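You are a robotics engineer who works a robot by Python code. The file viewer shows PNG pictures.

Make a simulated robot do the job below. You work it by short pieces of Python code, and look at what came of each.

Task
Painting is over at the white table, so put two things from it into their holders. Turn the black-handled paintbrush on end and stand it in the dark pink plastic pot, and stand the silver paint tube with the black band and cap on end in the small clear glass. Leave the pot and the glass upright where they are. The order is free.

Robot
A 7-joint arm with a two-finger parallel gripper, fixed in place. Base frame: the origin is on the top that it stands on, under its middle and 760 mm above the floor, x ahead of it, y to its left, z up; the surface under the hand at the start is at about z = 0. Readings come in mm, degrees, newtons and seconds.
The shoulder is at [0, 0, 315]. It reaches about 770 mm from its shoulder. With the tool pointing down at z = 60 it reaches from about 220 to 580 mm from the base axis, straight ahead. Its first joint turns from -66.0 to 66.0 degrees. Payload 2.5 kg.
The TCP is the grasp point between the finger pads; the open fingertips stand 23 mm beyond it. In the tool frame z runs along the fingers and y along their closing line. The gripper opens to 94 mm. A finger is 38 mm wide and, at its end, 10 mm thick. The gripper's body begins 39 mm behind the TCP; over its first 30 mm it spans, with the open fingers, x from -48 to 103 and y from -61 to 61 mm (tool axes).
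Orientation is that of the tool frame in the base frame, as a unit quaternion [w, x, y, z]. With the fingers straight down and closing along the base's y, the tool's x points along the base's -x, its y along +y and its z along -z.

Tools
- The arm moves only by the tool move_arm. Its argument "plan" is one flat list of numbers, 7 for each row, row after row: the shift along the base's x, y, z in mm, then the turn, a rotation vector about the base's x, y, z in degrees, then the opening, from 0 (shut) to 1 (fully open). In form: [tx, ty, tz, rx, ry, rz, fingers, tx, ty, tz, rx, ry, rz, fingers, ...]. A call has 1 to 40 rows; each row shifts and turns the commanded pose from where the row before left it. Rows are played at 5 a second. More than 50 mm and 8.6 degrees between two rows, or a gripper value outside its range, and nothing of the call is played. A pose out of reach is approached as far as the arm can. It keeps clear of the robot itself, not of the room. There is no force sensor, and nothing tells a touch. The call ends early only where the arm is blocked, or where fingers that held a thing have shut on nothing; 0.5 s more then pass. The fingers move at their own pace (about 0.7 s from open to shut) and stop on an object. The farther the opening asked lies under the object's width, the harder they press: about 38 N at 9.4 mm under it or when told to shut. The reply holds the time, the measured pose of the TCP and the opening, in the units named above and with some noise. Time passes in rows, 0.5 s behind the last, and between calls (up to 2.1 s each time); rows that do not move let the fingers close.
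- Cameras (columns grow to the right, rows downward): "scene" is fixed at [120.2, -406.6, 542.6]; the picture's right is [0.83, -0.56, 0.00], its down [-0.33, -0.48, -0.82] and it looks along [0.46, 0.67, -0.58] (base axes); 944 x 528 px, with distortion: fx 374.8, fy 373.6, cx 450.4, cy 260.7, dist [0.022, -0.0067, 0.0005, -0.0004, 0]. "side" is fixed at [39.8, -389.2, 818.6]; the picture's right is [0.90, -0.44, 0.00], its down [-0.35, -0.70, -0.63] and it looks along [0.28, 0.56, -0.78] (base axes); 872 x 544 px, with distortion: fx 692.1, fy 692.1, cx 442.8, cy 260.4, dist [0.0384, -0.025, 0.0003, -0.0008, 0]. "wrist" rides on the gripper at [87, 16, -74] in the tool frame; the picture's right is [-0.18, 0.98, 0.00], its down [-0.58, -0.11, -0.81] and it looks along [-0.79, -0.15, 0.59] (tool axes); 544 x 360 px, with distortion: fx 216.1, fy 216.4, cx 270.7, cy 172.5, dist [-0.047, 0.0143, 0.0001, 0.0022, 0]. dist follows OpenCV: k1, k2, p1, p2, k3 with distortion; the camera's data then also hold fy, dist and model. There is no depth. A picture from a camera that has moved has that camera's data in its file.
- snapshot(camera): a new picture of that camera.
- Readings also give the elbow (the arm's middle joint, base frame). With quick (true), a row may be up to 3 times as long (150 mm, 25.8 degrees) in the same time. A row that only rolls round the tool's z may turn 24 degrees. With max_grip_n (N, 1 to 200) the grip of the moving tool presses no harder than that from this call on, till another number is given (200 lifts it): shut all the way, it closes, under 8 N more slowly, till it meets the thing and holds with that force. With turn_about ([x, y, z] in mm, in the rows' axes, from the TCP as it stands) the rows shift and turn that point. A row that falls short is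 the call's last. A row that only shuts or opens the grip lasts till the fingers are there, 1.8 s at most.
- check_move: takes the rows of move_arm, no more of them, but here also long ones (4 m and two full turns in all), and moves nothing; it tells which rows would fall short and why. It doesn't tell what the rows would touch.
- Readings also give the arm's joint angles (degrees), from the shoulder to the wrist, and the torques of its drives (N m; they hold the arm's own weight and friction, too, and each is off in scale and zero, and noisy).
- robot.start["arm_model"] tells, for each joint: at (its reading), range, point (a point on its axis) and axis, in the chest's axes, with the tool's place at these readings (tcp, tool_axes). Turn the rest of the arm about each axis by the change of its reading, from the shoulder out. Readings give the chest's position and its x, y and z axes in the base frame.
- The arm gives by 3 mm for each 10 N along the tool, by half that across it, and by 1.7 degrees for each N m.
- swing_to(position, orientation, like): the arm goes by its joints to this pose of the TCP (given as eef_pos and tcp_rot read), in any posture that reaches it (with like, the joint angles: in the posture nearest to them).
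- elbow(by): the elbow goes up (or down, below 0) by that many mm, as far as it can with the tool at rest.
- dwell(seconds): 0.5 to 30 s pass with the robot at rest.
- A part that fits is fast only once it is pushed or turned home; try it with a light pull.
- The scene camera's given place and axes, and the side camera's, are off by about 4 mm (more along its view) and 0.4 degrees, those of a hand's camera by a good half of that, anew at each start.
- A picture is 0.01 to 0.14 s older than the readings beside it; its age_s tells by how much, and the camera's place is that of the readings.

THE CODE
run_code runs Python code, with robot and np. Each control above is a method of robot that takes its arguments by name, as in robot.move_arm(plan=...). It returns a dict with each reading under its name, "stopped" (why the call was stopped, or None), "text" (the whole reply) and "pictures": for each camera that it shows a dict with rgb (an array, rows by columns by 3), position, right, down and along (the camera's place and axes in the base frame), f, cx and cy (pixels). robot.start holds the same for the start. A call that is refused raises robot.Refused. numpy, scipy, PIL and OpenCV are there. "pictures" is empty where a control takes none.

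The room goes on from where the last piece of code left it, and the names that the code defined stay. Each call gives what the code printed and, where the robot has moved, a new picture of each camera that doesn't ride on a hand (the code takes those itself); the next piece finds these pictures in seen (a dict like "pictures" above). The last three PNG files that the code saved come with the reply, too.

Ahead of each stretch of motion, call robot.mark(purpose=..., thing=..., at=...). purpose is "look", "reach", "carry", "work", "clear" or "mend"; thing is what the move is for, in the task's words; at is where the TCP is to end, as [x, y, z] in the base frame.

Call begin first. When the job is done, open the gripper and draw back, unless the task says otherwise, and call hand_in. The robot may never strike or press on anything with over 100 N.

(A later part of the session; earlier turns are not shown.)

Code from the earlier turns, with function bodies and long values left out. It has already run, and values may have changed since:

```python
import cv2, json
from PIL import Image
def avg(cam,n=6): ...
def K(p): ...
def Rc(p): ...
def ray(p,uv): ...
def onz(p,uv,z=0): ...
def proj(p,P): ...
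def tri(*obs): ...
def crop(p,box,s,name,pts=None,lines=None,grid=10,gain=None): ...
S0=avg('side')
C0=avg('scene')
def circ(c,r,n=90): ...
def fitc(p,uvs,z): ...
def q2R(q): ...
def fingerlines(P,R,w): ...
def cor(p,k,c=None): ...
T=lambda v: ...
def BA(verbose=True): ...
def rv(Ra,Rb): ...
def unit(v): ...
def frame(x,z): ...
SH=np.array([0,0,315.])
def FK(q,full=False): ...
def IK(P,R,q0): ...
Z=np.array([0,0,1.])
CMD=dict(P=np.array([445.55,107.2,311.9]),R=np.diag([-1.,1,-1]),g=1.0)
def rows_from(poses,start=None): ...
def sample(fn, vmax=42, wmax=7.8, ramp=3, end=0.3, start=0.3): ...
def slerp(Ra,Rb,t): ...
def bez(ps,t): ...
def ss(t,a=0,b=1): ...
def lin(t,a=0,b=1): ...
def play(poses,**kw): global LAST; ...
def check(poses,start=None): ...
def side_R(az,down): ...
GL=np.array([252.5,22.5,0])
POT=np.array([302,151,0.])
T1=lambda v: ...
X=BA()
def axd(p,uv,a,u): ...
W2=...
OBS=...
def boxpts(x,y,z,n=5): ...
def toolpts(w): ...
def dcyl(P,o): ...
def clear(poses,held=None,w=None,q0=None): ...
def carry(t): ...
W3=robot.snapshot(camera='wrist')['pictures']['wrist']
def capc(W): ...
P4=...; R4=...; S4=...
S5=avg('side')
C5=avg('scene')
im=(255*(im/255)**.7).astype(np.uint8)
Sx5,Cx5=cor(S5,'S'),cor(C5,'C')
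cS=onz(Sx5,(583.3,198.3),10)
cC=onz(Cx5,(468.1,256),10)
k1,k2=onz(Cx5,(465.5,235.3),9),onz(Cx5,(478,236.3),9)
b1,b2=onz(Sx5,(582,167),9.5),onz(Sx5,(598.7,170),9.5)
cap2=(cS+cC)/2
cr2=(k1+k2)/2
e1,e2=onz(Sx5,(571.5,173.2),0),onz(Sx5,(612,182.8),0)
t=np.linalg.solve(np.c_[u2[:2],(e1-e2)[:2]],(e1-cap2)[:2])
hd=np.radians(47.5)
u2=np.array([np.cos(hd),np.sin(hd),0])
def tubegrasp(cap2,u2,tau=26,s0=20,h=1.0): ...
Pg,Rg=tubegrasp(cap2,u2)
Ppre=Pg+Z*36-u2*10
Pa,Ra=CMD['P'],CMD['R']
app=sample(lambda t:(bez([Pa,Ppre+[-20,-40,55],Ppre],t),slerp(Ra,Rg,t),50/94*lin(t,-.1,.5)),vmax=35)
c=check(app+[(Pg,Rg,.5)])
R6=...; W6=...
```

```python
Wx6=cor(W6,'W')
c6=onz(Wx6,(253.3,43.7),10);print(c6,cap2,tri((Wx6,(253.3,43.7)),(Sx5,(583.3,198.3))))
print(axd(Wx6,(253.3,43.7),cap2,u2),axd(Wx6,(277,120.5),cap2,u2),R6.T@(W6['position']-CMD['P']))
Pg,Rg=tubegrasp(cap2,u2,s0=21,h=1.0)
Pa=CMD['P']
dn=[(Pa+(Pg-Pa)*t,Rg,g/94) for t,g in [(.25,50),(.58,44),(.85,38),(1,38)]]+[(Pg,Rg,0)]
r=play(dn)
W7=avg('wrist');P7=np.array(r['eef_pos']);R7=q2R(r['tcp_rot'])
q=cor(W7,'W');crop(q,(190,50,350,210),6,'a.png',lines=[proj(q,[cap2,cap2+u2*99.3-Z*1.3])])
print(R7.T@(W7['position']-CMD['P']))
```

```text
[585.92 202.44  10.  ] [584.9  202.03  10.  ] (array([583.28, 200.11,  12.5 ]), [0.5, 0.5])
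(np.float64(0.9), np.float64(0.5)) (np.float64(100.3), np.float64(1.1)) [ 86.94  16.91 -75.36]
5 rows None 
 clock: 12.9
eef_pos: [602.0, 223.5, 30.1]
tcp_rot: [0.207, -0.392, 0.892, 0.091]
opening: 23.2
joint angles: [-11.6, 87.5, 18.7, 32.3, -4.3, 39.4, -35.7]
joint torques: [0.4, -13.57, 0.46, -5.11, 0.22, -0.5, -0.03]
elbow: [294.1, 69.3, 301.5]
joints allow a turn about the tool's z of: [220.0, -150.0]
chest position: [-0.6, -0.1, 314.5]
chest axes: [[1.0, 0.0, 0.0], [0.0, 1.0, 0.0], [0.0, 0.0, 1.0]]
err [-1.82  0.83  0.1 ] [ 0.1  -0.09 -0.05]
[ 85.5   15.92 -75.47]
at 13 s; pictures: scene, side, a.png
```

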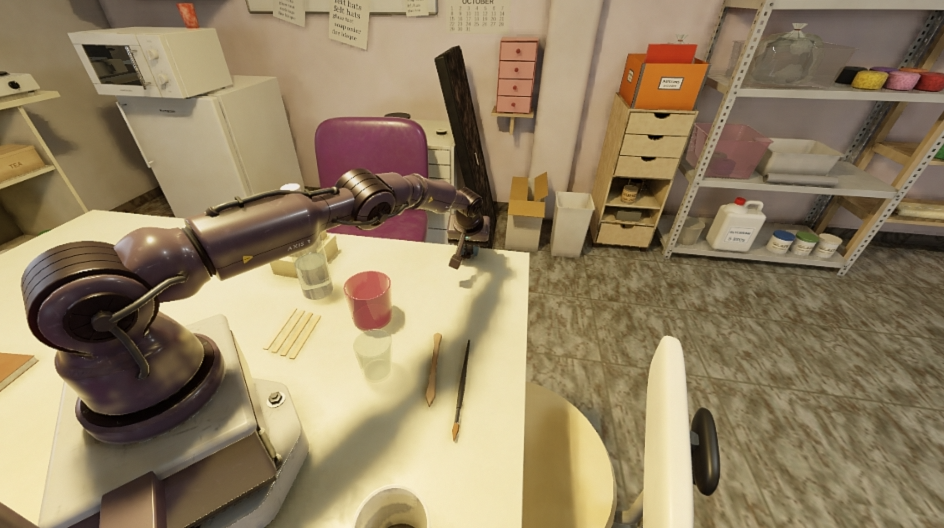

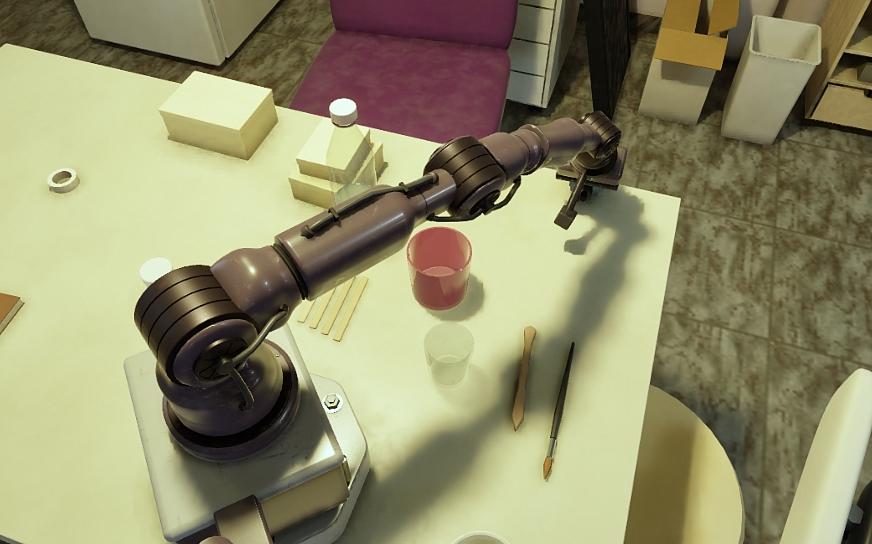

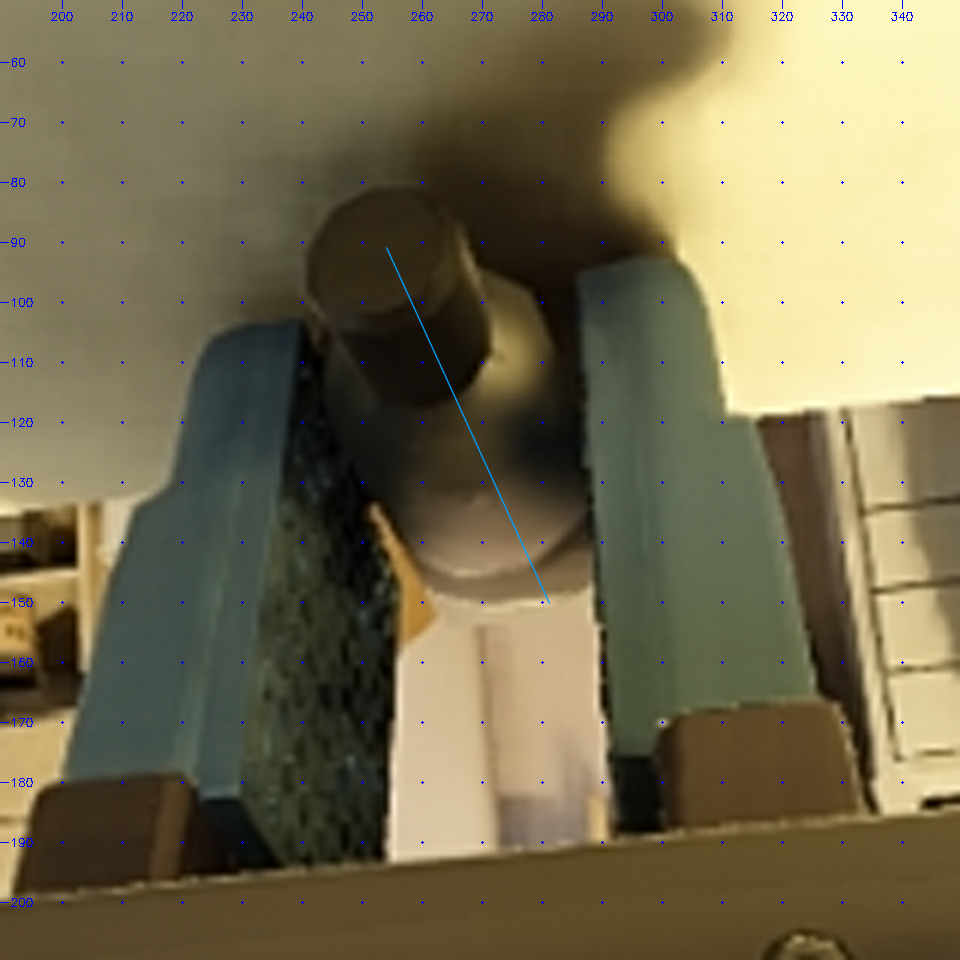

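```python
capT=Rg.T@(cap2-Pg);crT=Rg.T@(cap2+u2*99.3-Z*1.0-Pg);print(capT,crT)
tubeT=np.array([capT+(crT-capT)*t+np.array([0,dy,dz]) for t in np.linspace(0,1,10) for dy in(-12,12) for dz in (-9,9)])
AZ=170;Rp=side_R(AZ,36);fw=unit(Rp[:,2]*[1,1,0])
Pp=GL+fw*4+Z*61-Rp@np.array([-19,0,23]);Pov=Pp+Z*72;print(Pp,Pp+Rp@crT)
Pm=np.array([505,115,48.]);Rm=slerp(Rg,Rp,.06)
c1=sample(lambda t:(bez([Pg,Pg+[-10,-11,16],Pm],t),slerp(Rg,Rm,lin(t,.3,1)),0),vmax=32,end=.5,ramp=2)
c2=sample(lambda t:(bez([Pm,[440,50,75],[350,10,175],Pov+[25,-4,18],Pov],t),slerp(Rm,Rp,t),0),vmax=30,wmax=7)
c=check(c1+c2);print(c);clear(c1+c2,tubeT,23)
if c.startswith('every'):
    robot.mark(purpose='carry',thing='silver paint tube',at=[float(v) for v in Pp])
    r=play(c1)
    W8=avg('wrist')
    def pair(A,B,name,box=(205,70,335,190)):
        x0,y0,x1,y1=box;im=np.hstack([A['rgb'][y0:y1,x0:x1],B['rgb'][y0:y1,x0:x1]]).astype(float)
        im=cv2.resize((255*(im/255)**.65).astype(np.uint8),None,fx=6,fy=6,interpolation=cv2.INTER_CUBIC)
        im[::60,::6]=(0,0,255);Image.fromarray(im).save(name)
    pair(W7,W8,'a.png')
```

```text
[33.93 -0.    5.71] [-54.88  -0.    50.13]
[255.89  21.9   89.89] [247.71  23.34  16.02]
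every row is in reach
0 [599. 217.  35.] ['fing:table 6', 'body:table 54', 'cam:table 35', 'held:table 5'] [-13.  84.  10.  38.   8.  37. -40.] 0.0
1 [587. 204.  40.] ['fing:table 11', 'body:table 59', 'cam:table 41', 'held:table 10'] [-13.  78.   6.  48.  15.  33. -45.] 0.0
2 [568. 183.  44.] ['fing:table 14', 'body:table 64', 'cam:table 47', 'held:table 12'] [-12.  73.   5.  59.  20.  30. -49.] 0.0
3 [548. 162.  46.] ['fing:table 17', 'body:table 66', 'cam:table 52', 'held:table 13'] [-10.  68.   4.  68.  24.  27. -54.] 0.0
4 [529. 141.  47.] ['fing:table 18', 'body:table 68', 'cam:table 55', 'held:table 13'] [ -8.  65.   4.  76.  27.  24. -59.] 0.0
5 [515. 126.  48.] ['fing:table 19', 'body:table 69', 'cam:table 57', 'held:table 13'] [ -7.  62.   4.  81.  30.  23. -63.] 0.0
6 [505. 115.  48.] ['fing:table 19', 'body:table 69', 'cam:table 58', 'held:table 13'] [ -6.  61.   3.  84.  33.  22. -66.] 0.0
7 [499. 109.  51.] ['fing:table 22', 'body:table 72', 'cam:table 64', 'held:table 13'] [ -7.  60.   1.  85.  34.  24. -65.] 0.0
8 [488.  99.  56.] ['fing:table 27', 'body:pot 75', 'cam:table 76', 'held:table 15'] [ -8.  58.  -1.  87.  32.  26. -62.] 0.0
9 [472.  86.  66.] ['fing:table 37', 'body:pot 68', 'cam:glass 78', 'held:table 20'] [ -8.  55.  -3.  90.  29.  30. -56.] 0.0
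10 [451.  71.  80.] ['fing:table 52', 'body:pot 68', 'cam:glass 75', 'held:table 28'] [ -8.  52.  -4.  93.  24.  34. -49.] 0.0
11 [429.  58.  96.] ['fing:table 69', 'body:pot 76', 'cam:glass 88', 'held:table 38'] [ -7.  49.  -4.  96.  19.  39. -41.] 0.0
12 [407.  47. 112.] ['fing:pot 74', 'body:pot 89', 'cam:glass 109', 'held:table 48'] [ -6.  45.  -4.  99.  15.  44. -35.] 0.0
13 [384.  37. 127.] ['fing:pot 72', 'body:pot 103', 'cam:glass 130', 'held:table 59'] [ -5.  42.  -3. 101.  11.  50. -29.] 0.0
14 [361.  30. 141.] ['fing:pot 74', 'body:pot 110', 'cam:glass 146', 'held:table 68'] [ -4.  40.  -2. 103.   9.  55. -23.] 0.0
15 [340.  25. 153.] ['fing:glass 74', 'body:pot 112', 'cam:glass 159', 'held:pot 67'] [ -3.  38.  -2. 105.   7.  60. -18.] 0.0
16 [320.  21. 161.] ['fing:glass 74', 'body:pot 109', 'cam:glass 170', 'held:glass 54'] [ -2.  38.  -1. 106.   6.  65. -14.] 0.0
17 [302.  20. 167.] ['fing:glass 69', 'body:pot 105', 'cam:glass 179', 'held:glass 35'] [ -2.  37.  -1. 108.   6.  70.  -9.] 0.0
18 [286.  19. 169.] ['fing:glass 67', 'body:pot 98', 'cam:glass 184', 'held:glass 18'] [ -1.  38.  -1. 108.   6.  74.  -5.] 0.0
19 [272.  20. 168.] ['fing:glass 67', 'body:pot 89', 'cam:pot 185', 'held:glass 16'] [ -1.  40.  -1. 109.   7.  77.  -2.] 0.0
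20 [263.  21. 166.] ['fing:glass 65', 'body:pot 81', 'cam:pot 181', 'held:glass 15'] [ -1.  41.  -1. 109.   7.  79.   1.] 0.0
21 [258.  22. 163.] ['fing:glass 64', 'body:pot 75', 'cam:pot 177', 'held:glass 13'] [ -0.  43.  -0. 109.   8.  81.   3.] 0.0
22 [256.  22. 162.] ['fing:glass 62', 'body:pot 72', 'cam:pot 174', 'held:glass 12'] [  0.  43.  -0. 108.   8.  82.   4.] 0.0
7 rows None 
 clock: 14.7
eef_pos: [504.7, 114.0, 48.8]
tcp_rot: [0.166, -0.367, 0.911, 0.088]
opening: 23.2
joint angles: [5.4, 62.6, 19.7, 84.7, -4.0, 19.4, -38.6]
joint torques: [-0.02, -11.03, 1.22, -4.06, 0.14, -0.31, -0.02]
elbow: [276.0, -17.0, 432.0]
joints allow a turn about the tool's z of: [260.0, -180.0]
chest position: [-0.6, -0.1, 314.5]
chest axes: [[1.0, 0.0, 0.0], [0.0, 1.0, 0.0], [0.0, 0.0, 1.0]]
err [-0.3 -1.   0.8] [-0.07 -0.04 -0.25]
at 15 s; pictures: scene, side, a.png
```

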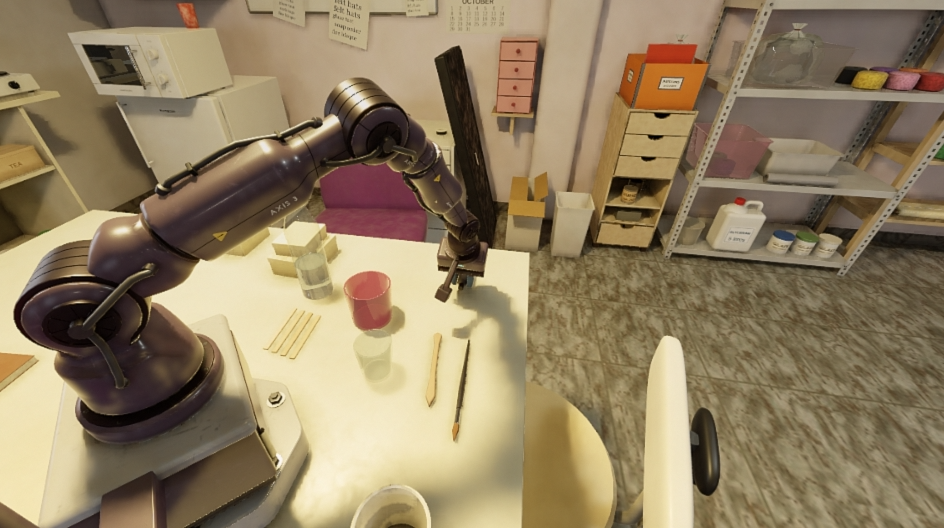

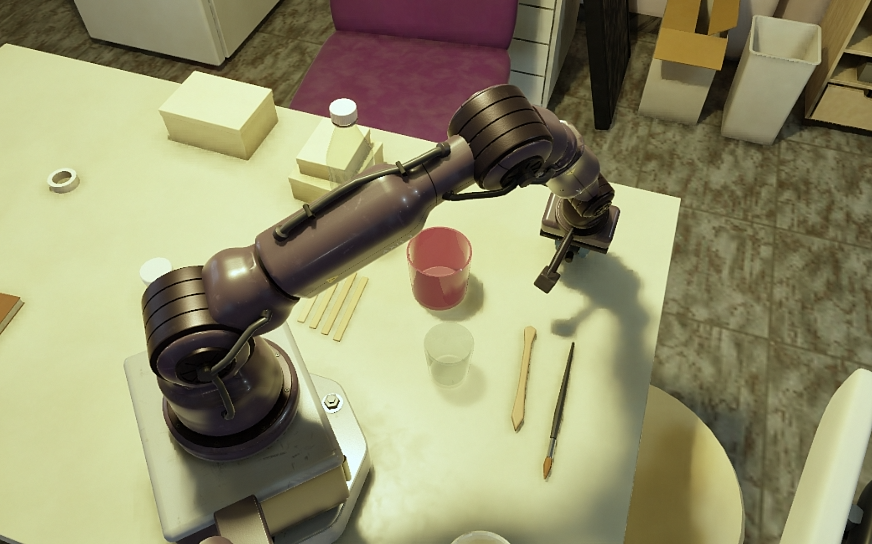

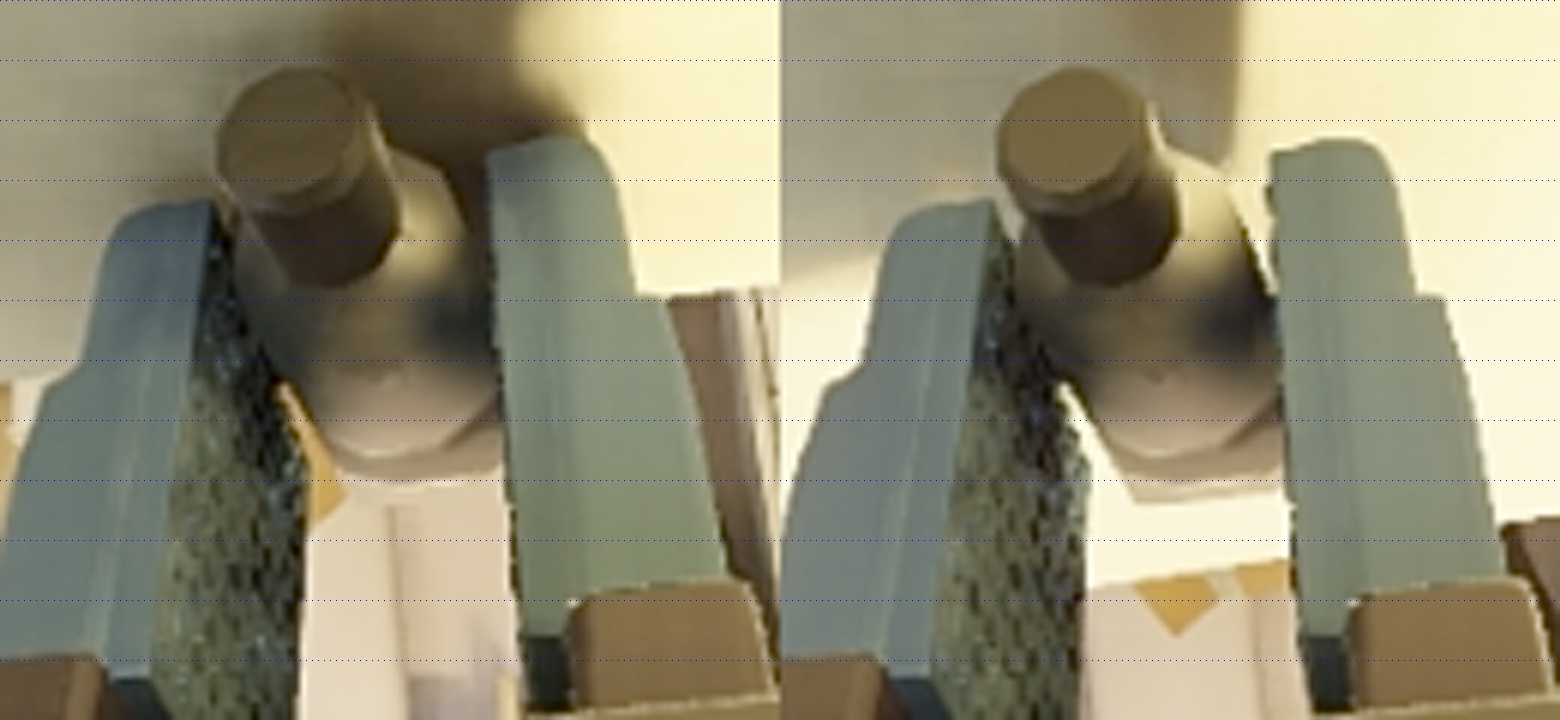

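```python
robot.mark(purpose='carry',thing='silver paint tube',at=[float(v) for v in Pp])
r=play(c2)
W9=avg('wrist');S9=avg('side');C9=avg('scene');P9=np.array(r['eef_pos']);R9=q2R(r['tcp_rot'])
def show3(W,S,C,P,R,w,axT,cs,boxes):
    axw=np.array(axT)@R.T+P
    for p,k,(box,sc),n in zip((W,S,C),'WSC',boxes,('a.png','b.png','c.png')):
        q=cor(p,k);crop(q,box,sc,n,lines=[proj(q,axw)]+[proj(q,c) for c in cs]+([proj(q,l) for l in fingerlines(P,R,w)] if k!='W' else []))
show3(W9,S9,C9,CMD['P'],CMD['R'],23.2,[capT,crT],[circ(GL+Z*70.5,31),circ(GL,26)],[((190,60,370,215),6),((400,245,520,395),7),((330,265,420,390),8)])
```

```text
16 rows None 
 clock: 18.4
eef_pos: [255.4, 23.5, 161.1]
tcp_rot: [-0.452, 0.077, 0.888, 0.038]
opening: 23.2
joint angles: [1.3, 43.5, 1.6, 108.5, 7.1, 81.7, 5.6]
joint torques: [-0.01, -7.97, -0.66, -2.42, 0.03, 0.91, -0.01]
elbow: [226.2, -6.7, 514.7]
joints allow a turn about the tool's z of: [220.0, -250.0]
chest position: [-0.6, -0.1, 314.5]
chest axes: [[1.0, 0.0, 0.0], [0.0, 1.0, 0.0], [0.0, 0.0, 1.0]]
err [-0.49  1.6  -0.79] [-0.13 -0.04  0.15]
at 18 s; pictures: scene, side, a.png, b.png, c.png
```

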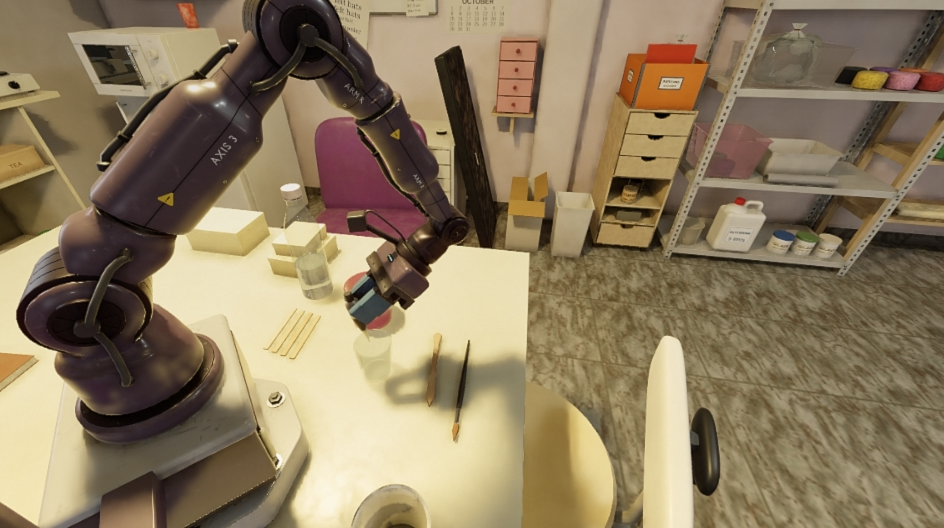

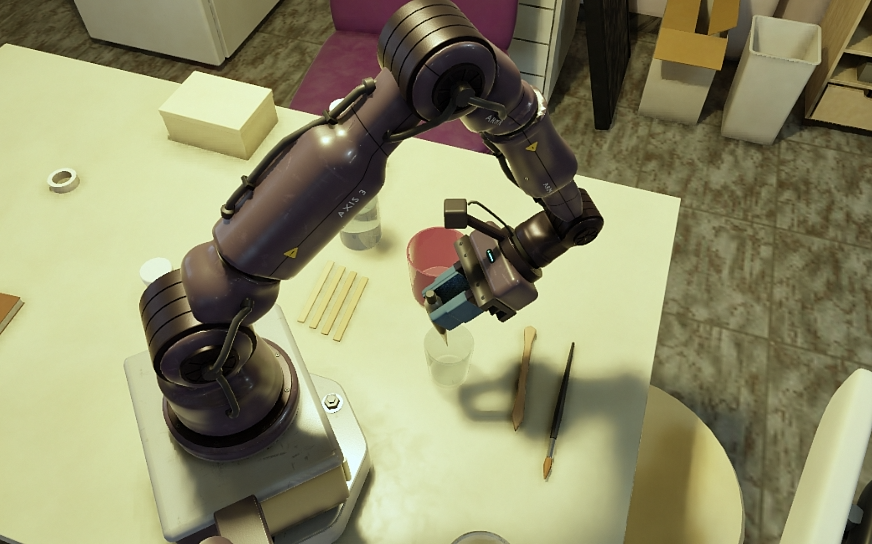

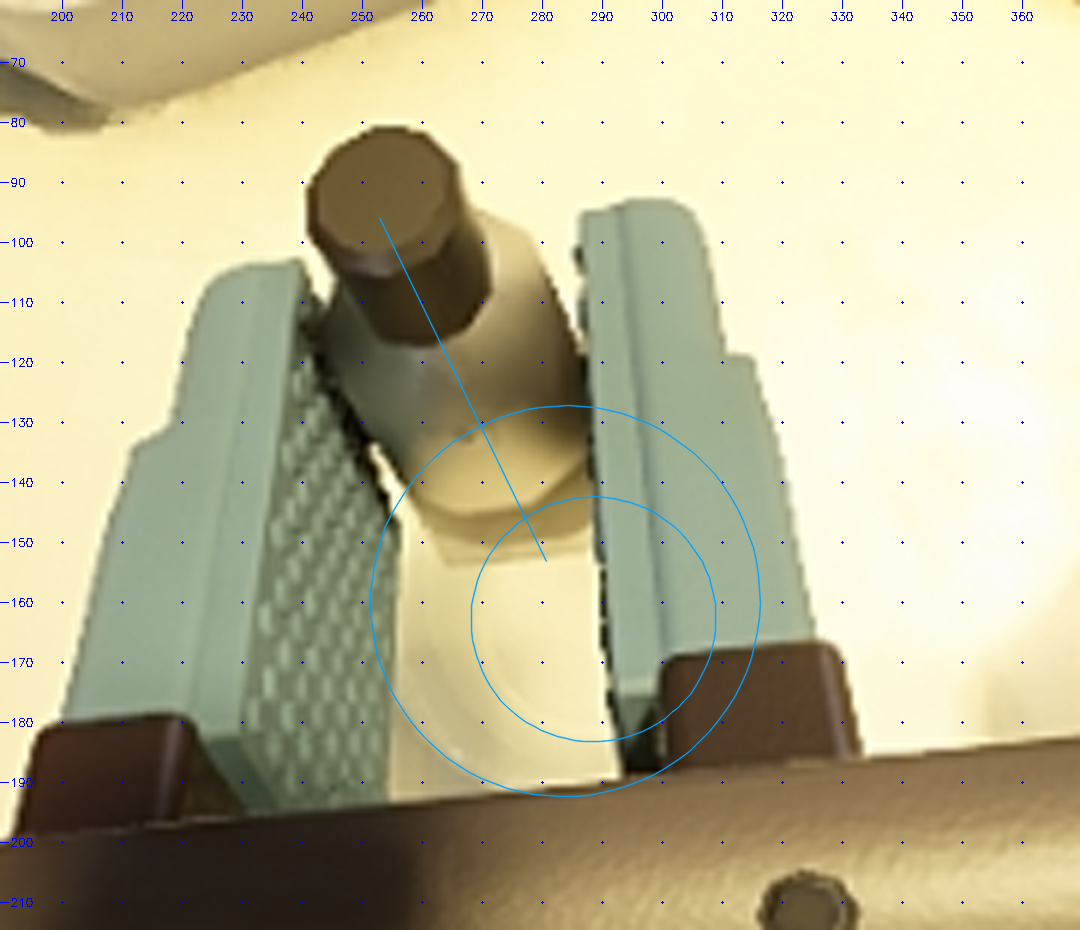

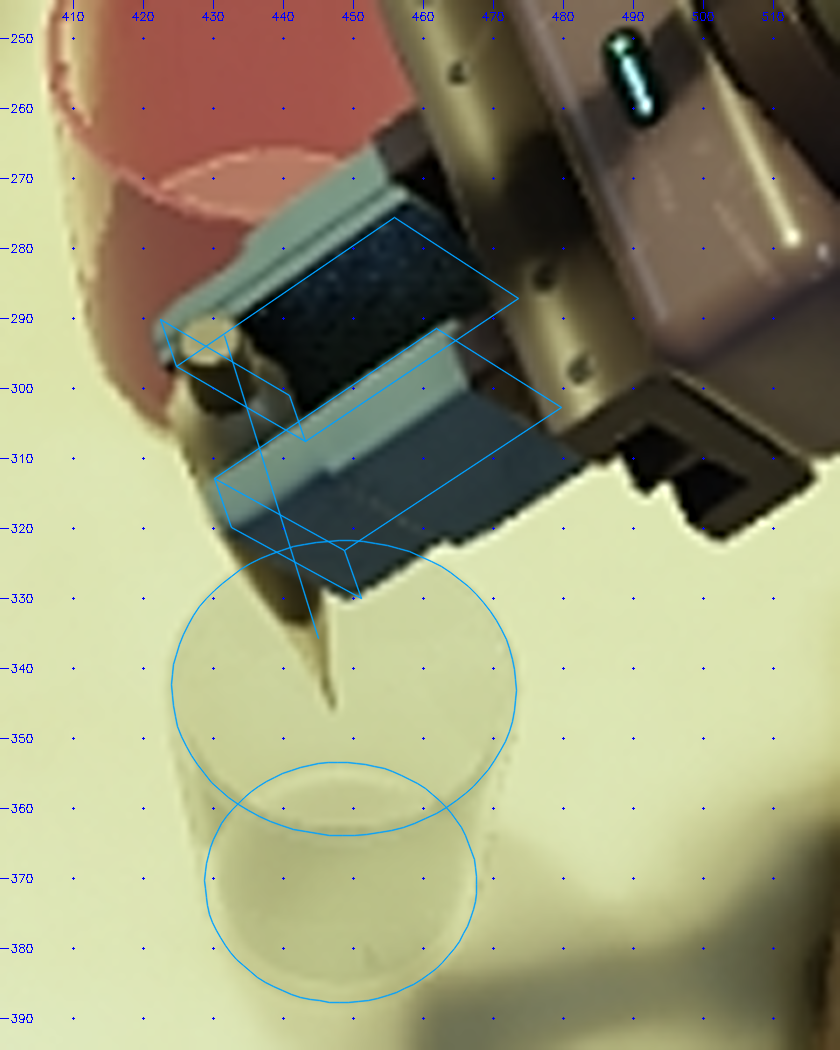

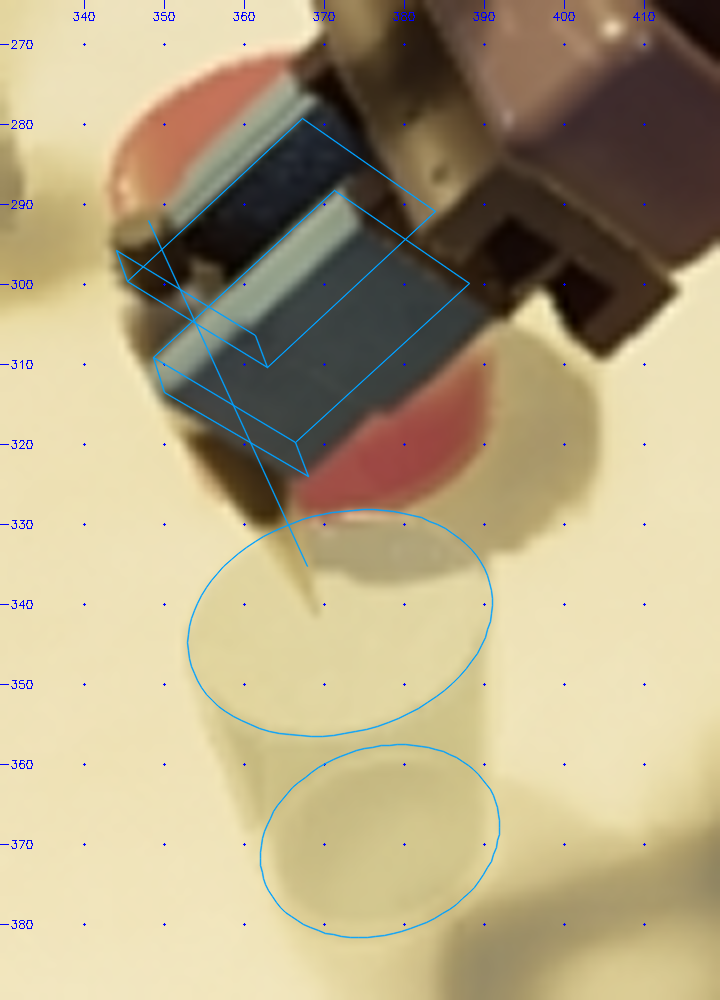

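```python
W9=avg('wrist',20);q=cor(W9,'W')
g=q['rgb'][140:200,245:305].astype(float)[...,2];print(np.percentile(g[20:50,12:42],[2,50,98]))
lo,hi=np.percentile(g[20:50,12:42],[1,99])
q2=dict(q);q2['rgb']=np.repeat(np.clip((q['rgb'][...,2:3].astype(float)-lo+4)*255/(hi-lo+8),0,255).astype(np.uint8),3,2)
crop(q2,(245,135,320,200),14,'a.png',lines=[proj(q,circ(GL+Z*70.5,31)),proj(q,circ(GL,26)),proj(q,circ(GL+Z*3,23))])
print(CMD['R'].T@(W9['position']-CMD['P']))
```

```text
[119. 155. 190.]
[ 87.04  17.3  -74.17]
at 18 s; pictures: a.png
```

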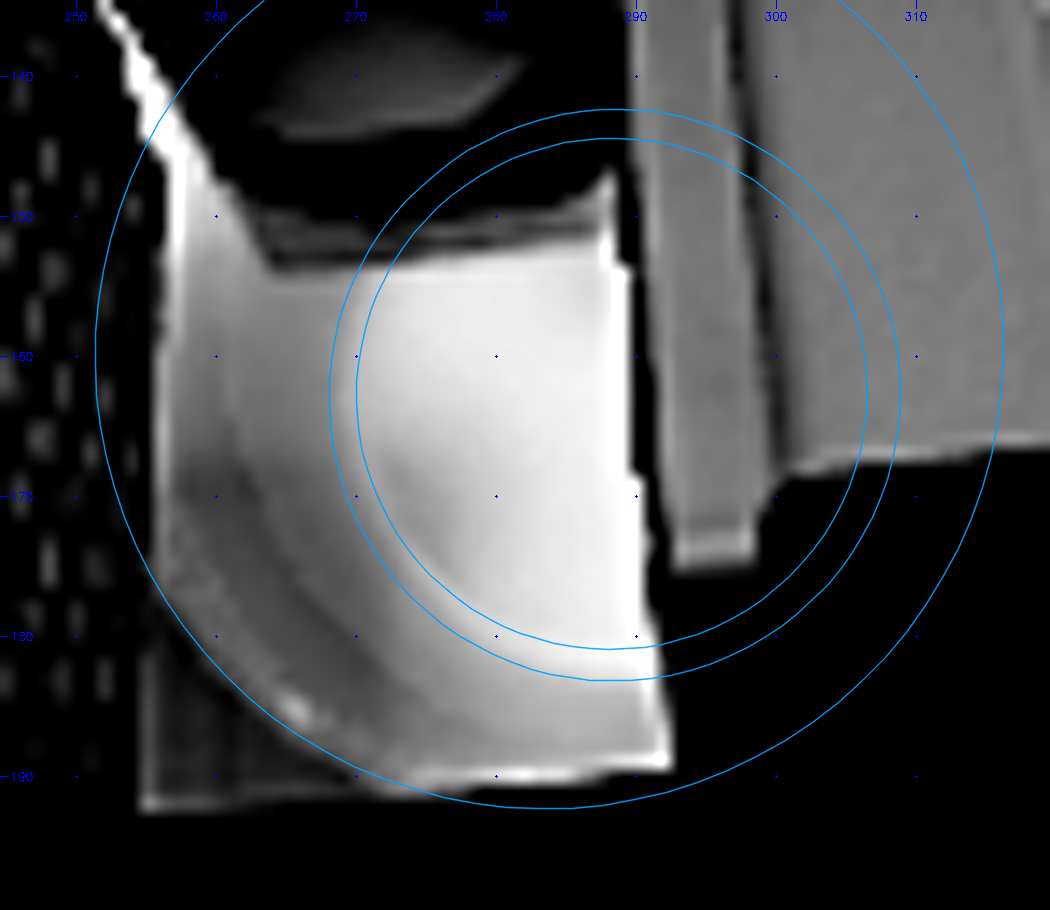

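```python
Pp=GL+fw*3+Z*60.5-Rp@np.array([-19,0,23]);Pa=CMD['P']
dn=[(Pa+(Pp-Pa)*t,Rp,0) for t in (.1,.3,.53,.75,.9,.97,1)]
robot.mark(purpose='carry',thing='silver paint tube',at=[float(v) for v in Pp])
r=play(dn)
if r['stopped'] is None:
    robot.mark(purpose='clear',thing='silver paint tube',at=[float(v) for v in Pp])
    r=play([(Pp,Rp,28.5/94)])
Wa=avg('wrist');Sa=avg('side');Ca=avg('scene')
show3(Wa,Sa,Ca,CMD['P'],CMD['R'],28.5,[capT,crT],[circ(GL+Z*70.5,31),circ(GL,26)],[((190,60,370,215),6),((400,290,520,400),8),((335,300,425,390),10)])
```

```text
7 rows None 
 clock: 20.0
eef_pos: [258.1, 21.6, 90.0]
tcp_rot: [-0.452, 0.076, 0.888, 0.038]
opening: 23.2
joint angles: [1.3, 55.7, 1.4, 103.7, 7.0, 74.2, 4.5]
joint torques: [0.41, -8.83, -0.22, -1.56, 0.13, 0.73, -0.04]
elbow: [264.5, -6.5, 463.2]
joints allow a turn about the tool's z of: [220.0, -240.0]
chest position: [-0.6, -0.1, 314.5]
chest axes: [[1.0, 0.0, 0.0], [0.0, 1.0, 0.0], [0.0, 0.0, 1.0]]
err [ 1.23 -0.13  0.61] [-0.08 -0.04  0.25]
1 rows None 
 clock: 20.8
eef_pos: [258.8, 21.1, 89.3]
tcp_rot: [-0.452, 0.076, 0.888, 0.038]
opening: 28.5
joint angles: [1.4, 55.7, 1.4, 103.6, 6.9, 74.3, 4.5]
joint torques: [0.05, -8.15, -0.3, -1.93, 0.13, 0.82, -0.02]
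elbow: [261.7, -7.3, 460.1]
joints allow a turn about the tool's z of: [220.0, -240.0]
chest position: [-0.6, -0.1, 314.5]
chest axes: [[1.0, 0.0, 0.0], [0.0, 1.0, 0.0], [0.0, 0.0, 1.0]]
err [ 1.93 -0.63 -0.09] [-0.08 -0.04  0.25]
at 21 s; pictures: scene, side, a.png, b.png, c.png
```

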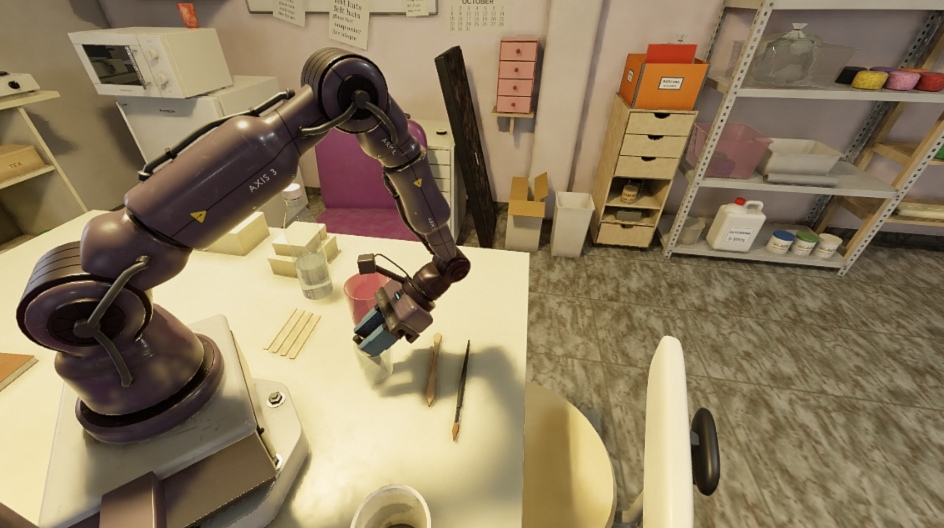

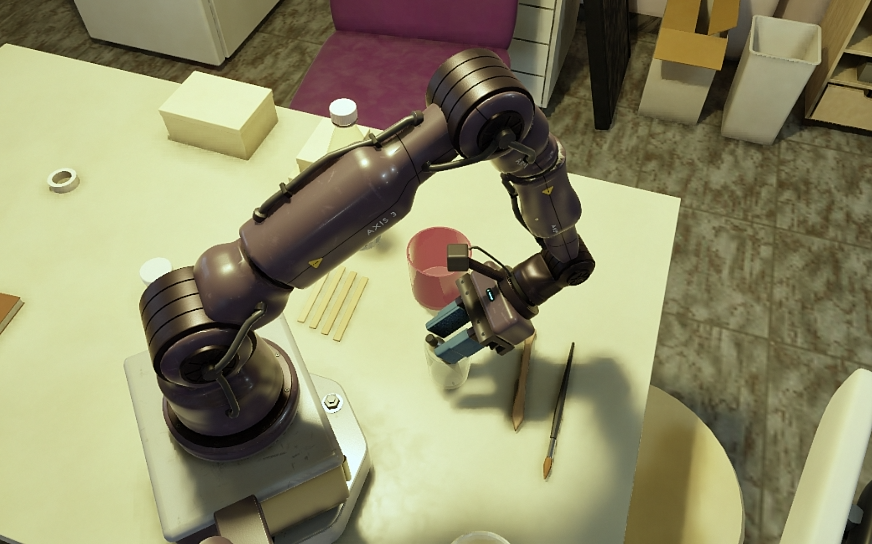

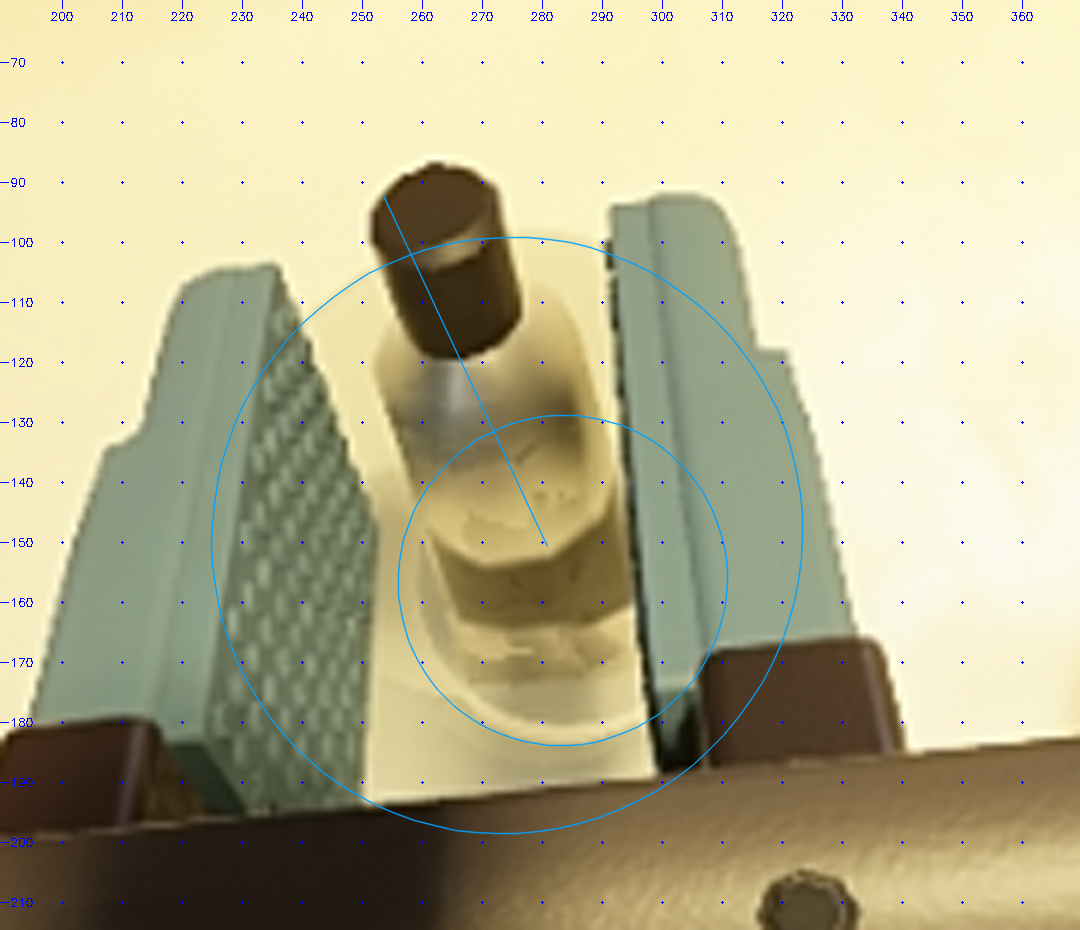

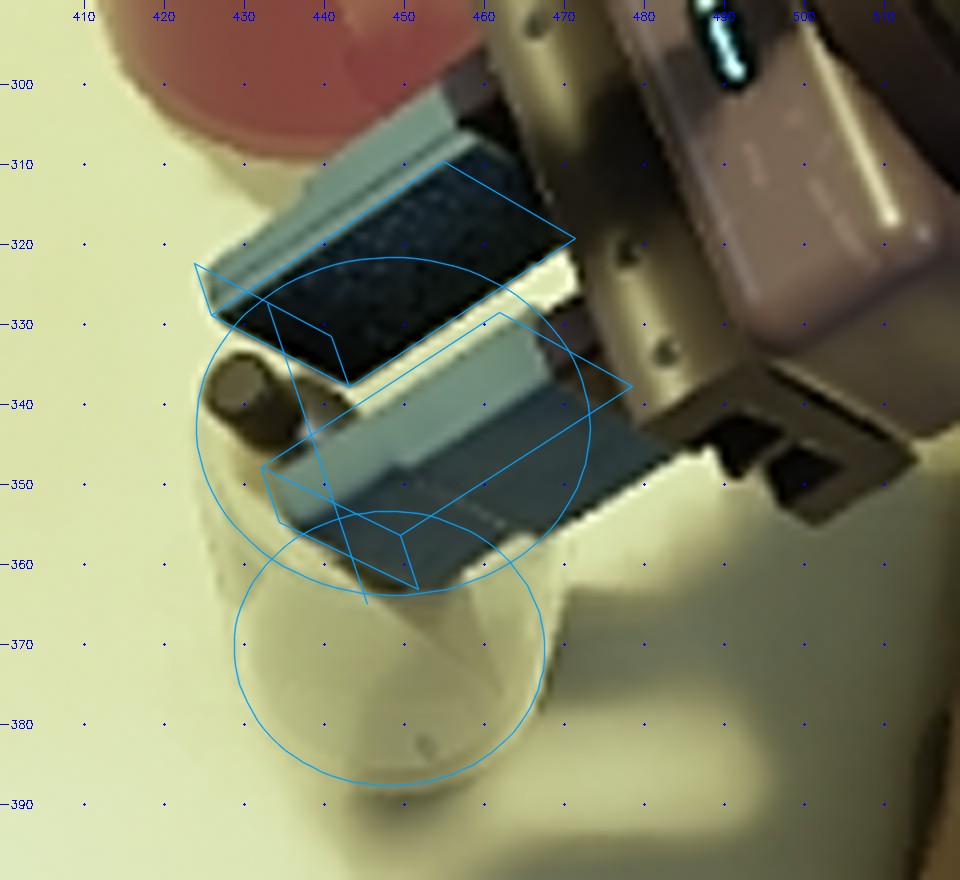

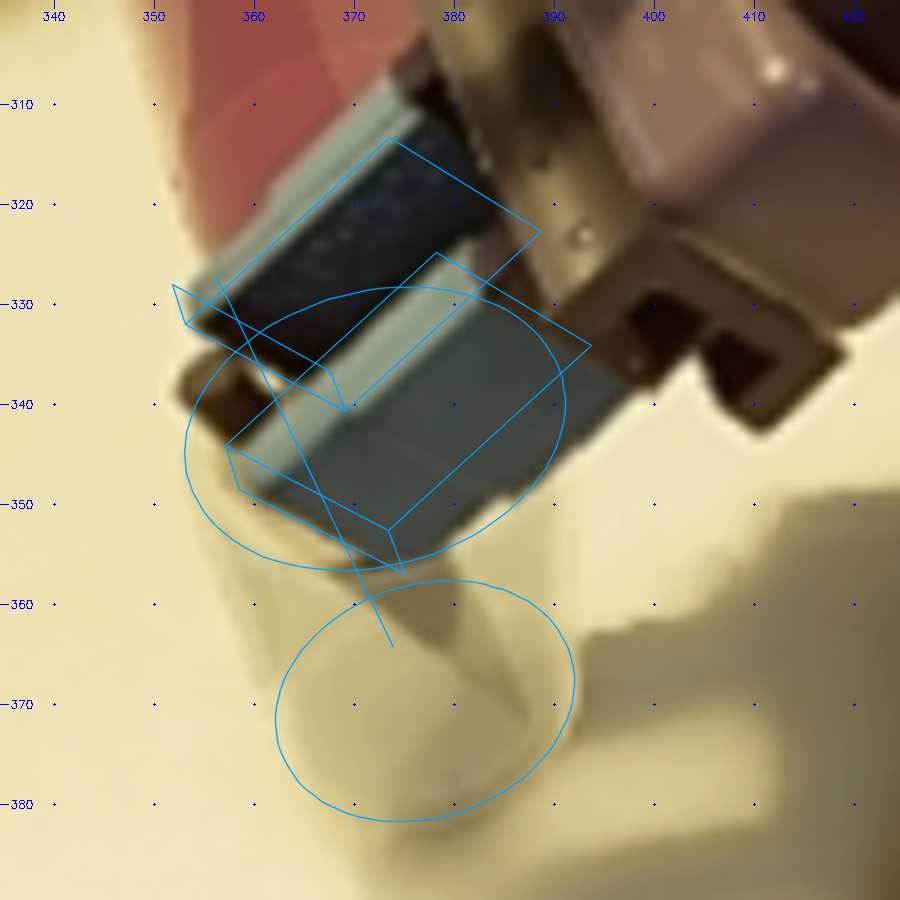

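```python
from scipy.ndimage import map_coordinates
be,bt=X['b_end'].copy(),X['b_tip'].copy();ub=unit((bt-be)*[1,1,0]);nb=np.array([-ub[1],ub[0],0]);print(ub,np.linalg.norm(bt-be))
def rect(p,o,u,n,z,sr,nr,res=.2):
    ss_,nn=np.meshgrid(np.arange(*sr,res),np.arange(*nr,res));Pw=o*[1,1,0]+ss_[...,None]*u+nn[...,None]*n+Z*z
    uv=proj(p,Pw.reshape(-1,3)).reshape(*ss_.shape,2).astype(np.float32);im=cv2.remap(p['rgb'],uv[...,0],uv[...,1],cv2.INTER_CUBIC)
    for sv in range(0,int(sr[1]),10):
        if sv>sr[0]: a=int((sv-sr[0])/res);cv2.line(im,(a,0),(a,8),(0,0,255));cv2.putText(im,str(sv),(a-10,20),0,.35,(0,0,255))
    im[int(-nr[0]/res),::5]=(0,160,255);return im
Image.fromarray(np.vstack([rect(cor(S0,'S'),be,ub,nb,4.5,(-10,210),(-20,20),.15),rect(cor(C0,'C'),be,ub,nb,4.5,(-10,210),(-20,20),.15)])).save('a.png')
OBS['tube']=(226,27,14,95)
Rb=frame(ub,-Z);Pb=be*[1,1,0]+ub*122+Z*23.3;Pbpre=Pb+Z*32
Pa,Ra=CMD['P'],CMD['R']
P_1=Pa+Z*14-fw*5
ret=[(Pa+Z*5-fw*1.5,Ra,28.5/94),(P_1,Ra,28.5/94)]
go=sample(lambda t:(bez([P_1,P_1+Z*40-fw*30,Pbpre+[10,50,110],Pbpre+Z*40,Pbpre],t),slerp(Ra,Rb,lin(t,.12,.95)),(28.5 if t<.1 else 34)/94),start=.6,ramp=2)
print(check(ret+go));clear(ret+go)
```

```text
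[-0.68 -0.73  0.  ] 200.83898203235563
every row is in reach
0 [258.  21.  94.] ['fing:glass -5', 'body:glass 33', 'cam:tube 91'] [  1.  55.   1. 104.   8.  75.   4.] 0.0
1 [262.  21. 103.] ['fing:glass 4', 'body:pot 39', 'cam:tube 101'] [  1.  54.   0. 104.   8.  76.   4.] 0.0
2 [277.  14. 120.] ['fing:glass 20', 'body:pot 56', 'cam:tube 121'] [  1.  52.  -0. 101.   7.  80.   4.] 0.0
3 [287.   6. 127.] ['fing:glass 28', 'body:pot 67', 'cam:tube 130'] [  2.  50.   0. 101.   5.  79.   1.] 0.0
4 [299.  -5. 133.] ['fing:glass 37', 'body:pot 82', 'cam:tube 138'] [  2.  48.   0. 101.   2.  77.  -4.] 0.0
5 [310. -18. 136.] ['fing:glass 46', 'body:pot 95', 'cam:tube 142'] [  3.  46.   0. 101.  -1.  73.  -9.] 0.0
6 [320. -33. 136.] ['fing:glass 54', 'body:pot 107', 'cam:tube 142'] [  4.  45.   0. 101.  -3.  69. -14.] 0.0
7 [328. -47. 132.] ['fing:glass 61', 'body:glass 112', 'cam:tube 142'] [  6.  44.   0. 103.  -6.  64. -20.] 0.0
8 [334. -61. 125.] ['fing:glass 66', 'body:glass 108', 'cam:tube 140'] [  8.  43.   0. 104.  -7.  58. -25.] 0.0
9 [339. -74. 115.] ['fing:glass 73', 'body:glass 102', 'cam:tube 139'] [ 10.  42.   1. 106.  -9.  50. -31.] 0.0
10 [341. -86. 102.] ['fing:table 73', 'body:glass 93', 'cam:mug 123'] [ 12.  43.   1. 109.  -9.  43. -37.] 0.0
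11 [343. -95.  89.] ['fing:table 61', 'body:glass 84', 'cam:mug 100'] [ 15.  43.   2. 111.  -9.  34. -44.] 0.0
12 [ 343. -101.   74.] ['fing:table 49', 'body:glass 75', 'cam:mug 80'] [ 18.  44.   3. 114.  -9.  26. -51.] 0.0
13 [ 343. -103.   65.] ['fing:table 42', 'body:glass 69', 'cam:mug 68'] [ 20.  45.   4. 115.  -8.  20. -56.] 0.0
14 [ 342. -104.   55.] ['fing:table 32', 'body:glass 65', 'cam:mug 64'] [ 19.  46.   3. 115.  -7.  19. -58.] 0.0
at 21 s; pictures: scene, side, a.png
```

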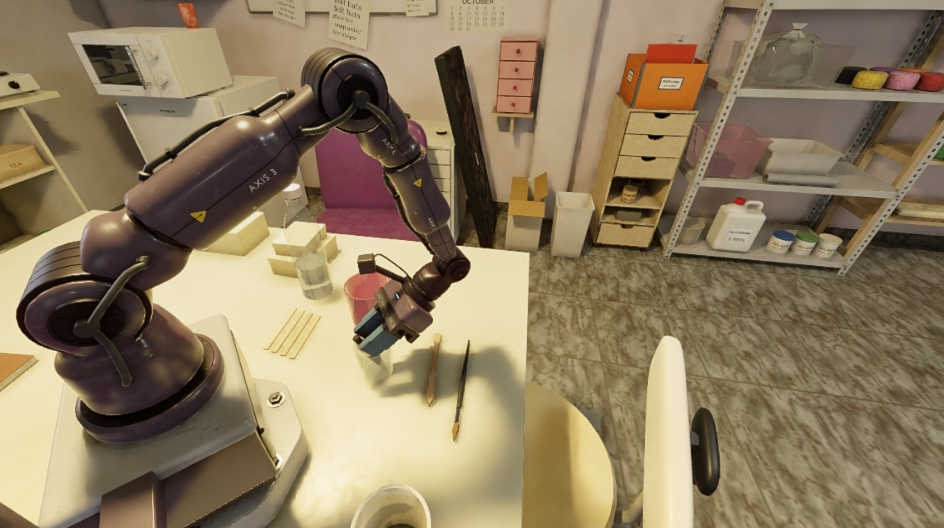

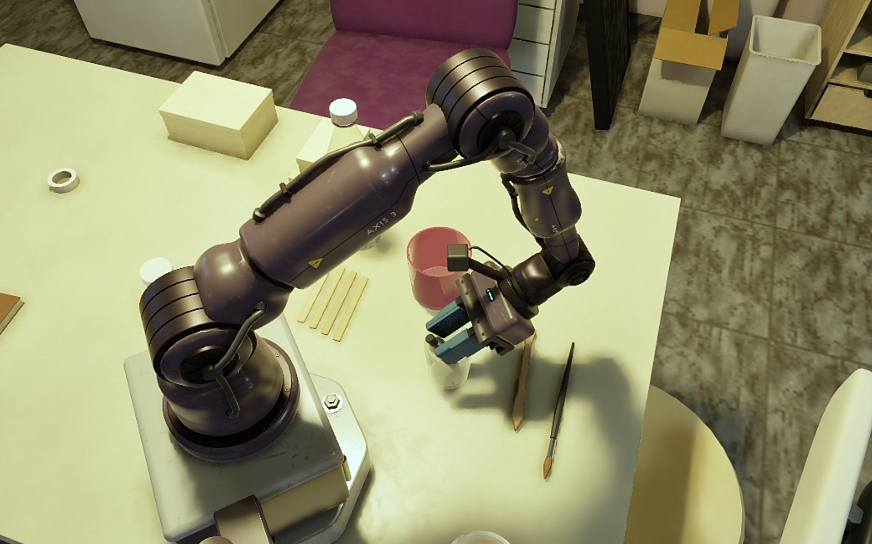

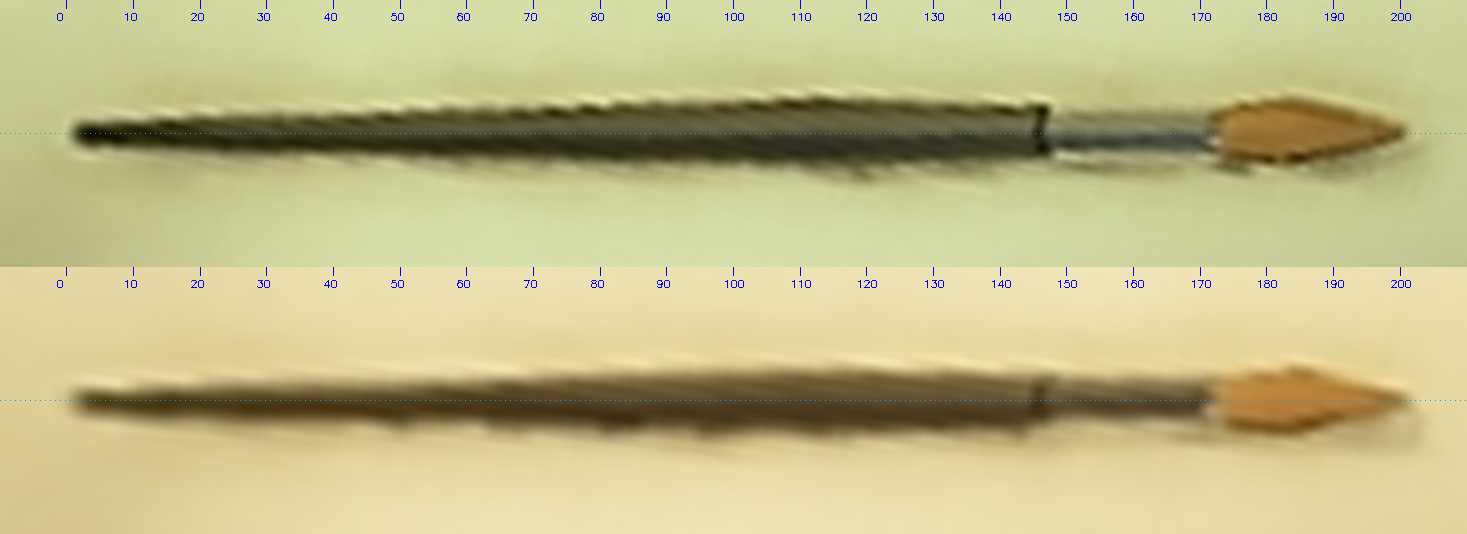

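```python
Pb=be*[1,1,0]+ub*120+Z*23.3;Pbpre=Pb+Z*30
go=sample(lambda t:(bez([P_1,P_1+Z*40-fw*30,Pbpre+[10,50,110],Pbpre+Z*40,Pbpre],t),slerp(Ra,Rb,lin(t,.12,1)),(28.5 if t<.1 else 34)/94),start=.6,ramp=2)
robot.mark(purpose='clear',thing='silver paint tube',at=[float(v) for v in go[0][0]])
r=play(ret+go[:1])
if r['stopped'] is None:
    robot.mark(purpose='reach',thing='black-handled paintbrush',at=[float(v) for v in Pb])
    r=play(go[1:])
Wb=avg('wrist');Sb=avg('side');Cb=avg('scene');rb=r
axT=(np.array([be,bt])-CMD['P'])@CMD['R']
show3(Wb,Sb,Cb,CMD['P'],CMD['R'],34,axT,[circ(GL+Z*70.5,31),circ(GL,26),circ(POT+Z*85,44.7),circ(POT,39.5)],[((170,0,544,215),4),((400,300,640,490),5),((335,310,520,450),6)])
print(CMD['R'].T@(Wb['position']-CMD['P']))
```

```text
3 rows None 
 clock: 21.8
eef_pos: [275.1, 14.0, 119.4]
tcp_rot: [-0.452, 0.077, 0.888, 0.039]
opening: 34.3
joint angles: [2.0, 52.3, 1.0, 101.6, 6.4, 79.8, 4.5]
joint torques: [0.39, -8.44, -0.46, -2.03, 0.07, 0.7, -0.1]
elbow: [255.3, -13.0, 480.2]
joints allow a turn about the tool's z of: [220.0, -240.0]
chest position: [-0.6, -0.1, 314.5]
chest axes: [[1.0, 0.0, 0.0], [0.0, 1.0, 0.0], [0.0, 0.0, 1.0]]
err [-1.85 -0.2  -0.04] [-0.03 -0.04  0.1 ]
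12 rows None 
 clock: 24.6
eef_pos: [343.8, -104.3, 53.3]
tcp_rot: [0.001, -0.4, 0.916, 0.001]
opening: 34.3
joint angles: [24.1, 47.3, 8.4, 114.6, -18.3, 19.4, -48.2]
joint torques: [0.32, -8.45, 0.12, -2.51, 0.12, -0.03, -0.07]
elbow: [219.5, -93.3, 499.4]
joints allow a turn about the tool's z of: [290.0, -160.0]
chest position: [-0.6, -0.1, 314.5]
chest axes: [[1.0, 0.0, 0.0], [0.0, 1.0, 0.0], [0.0, 0.0, 1.0]]
err [ 0.04 -1.39  0.  ] [ 0.15 -0.06  0.1 ]
[ 87.93  15.27 -74.9 ]
at 25 s; pictures: scene, side, a.png, b.png, c.png
```

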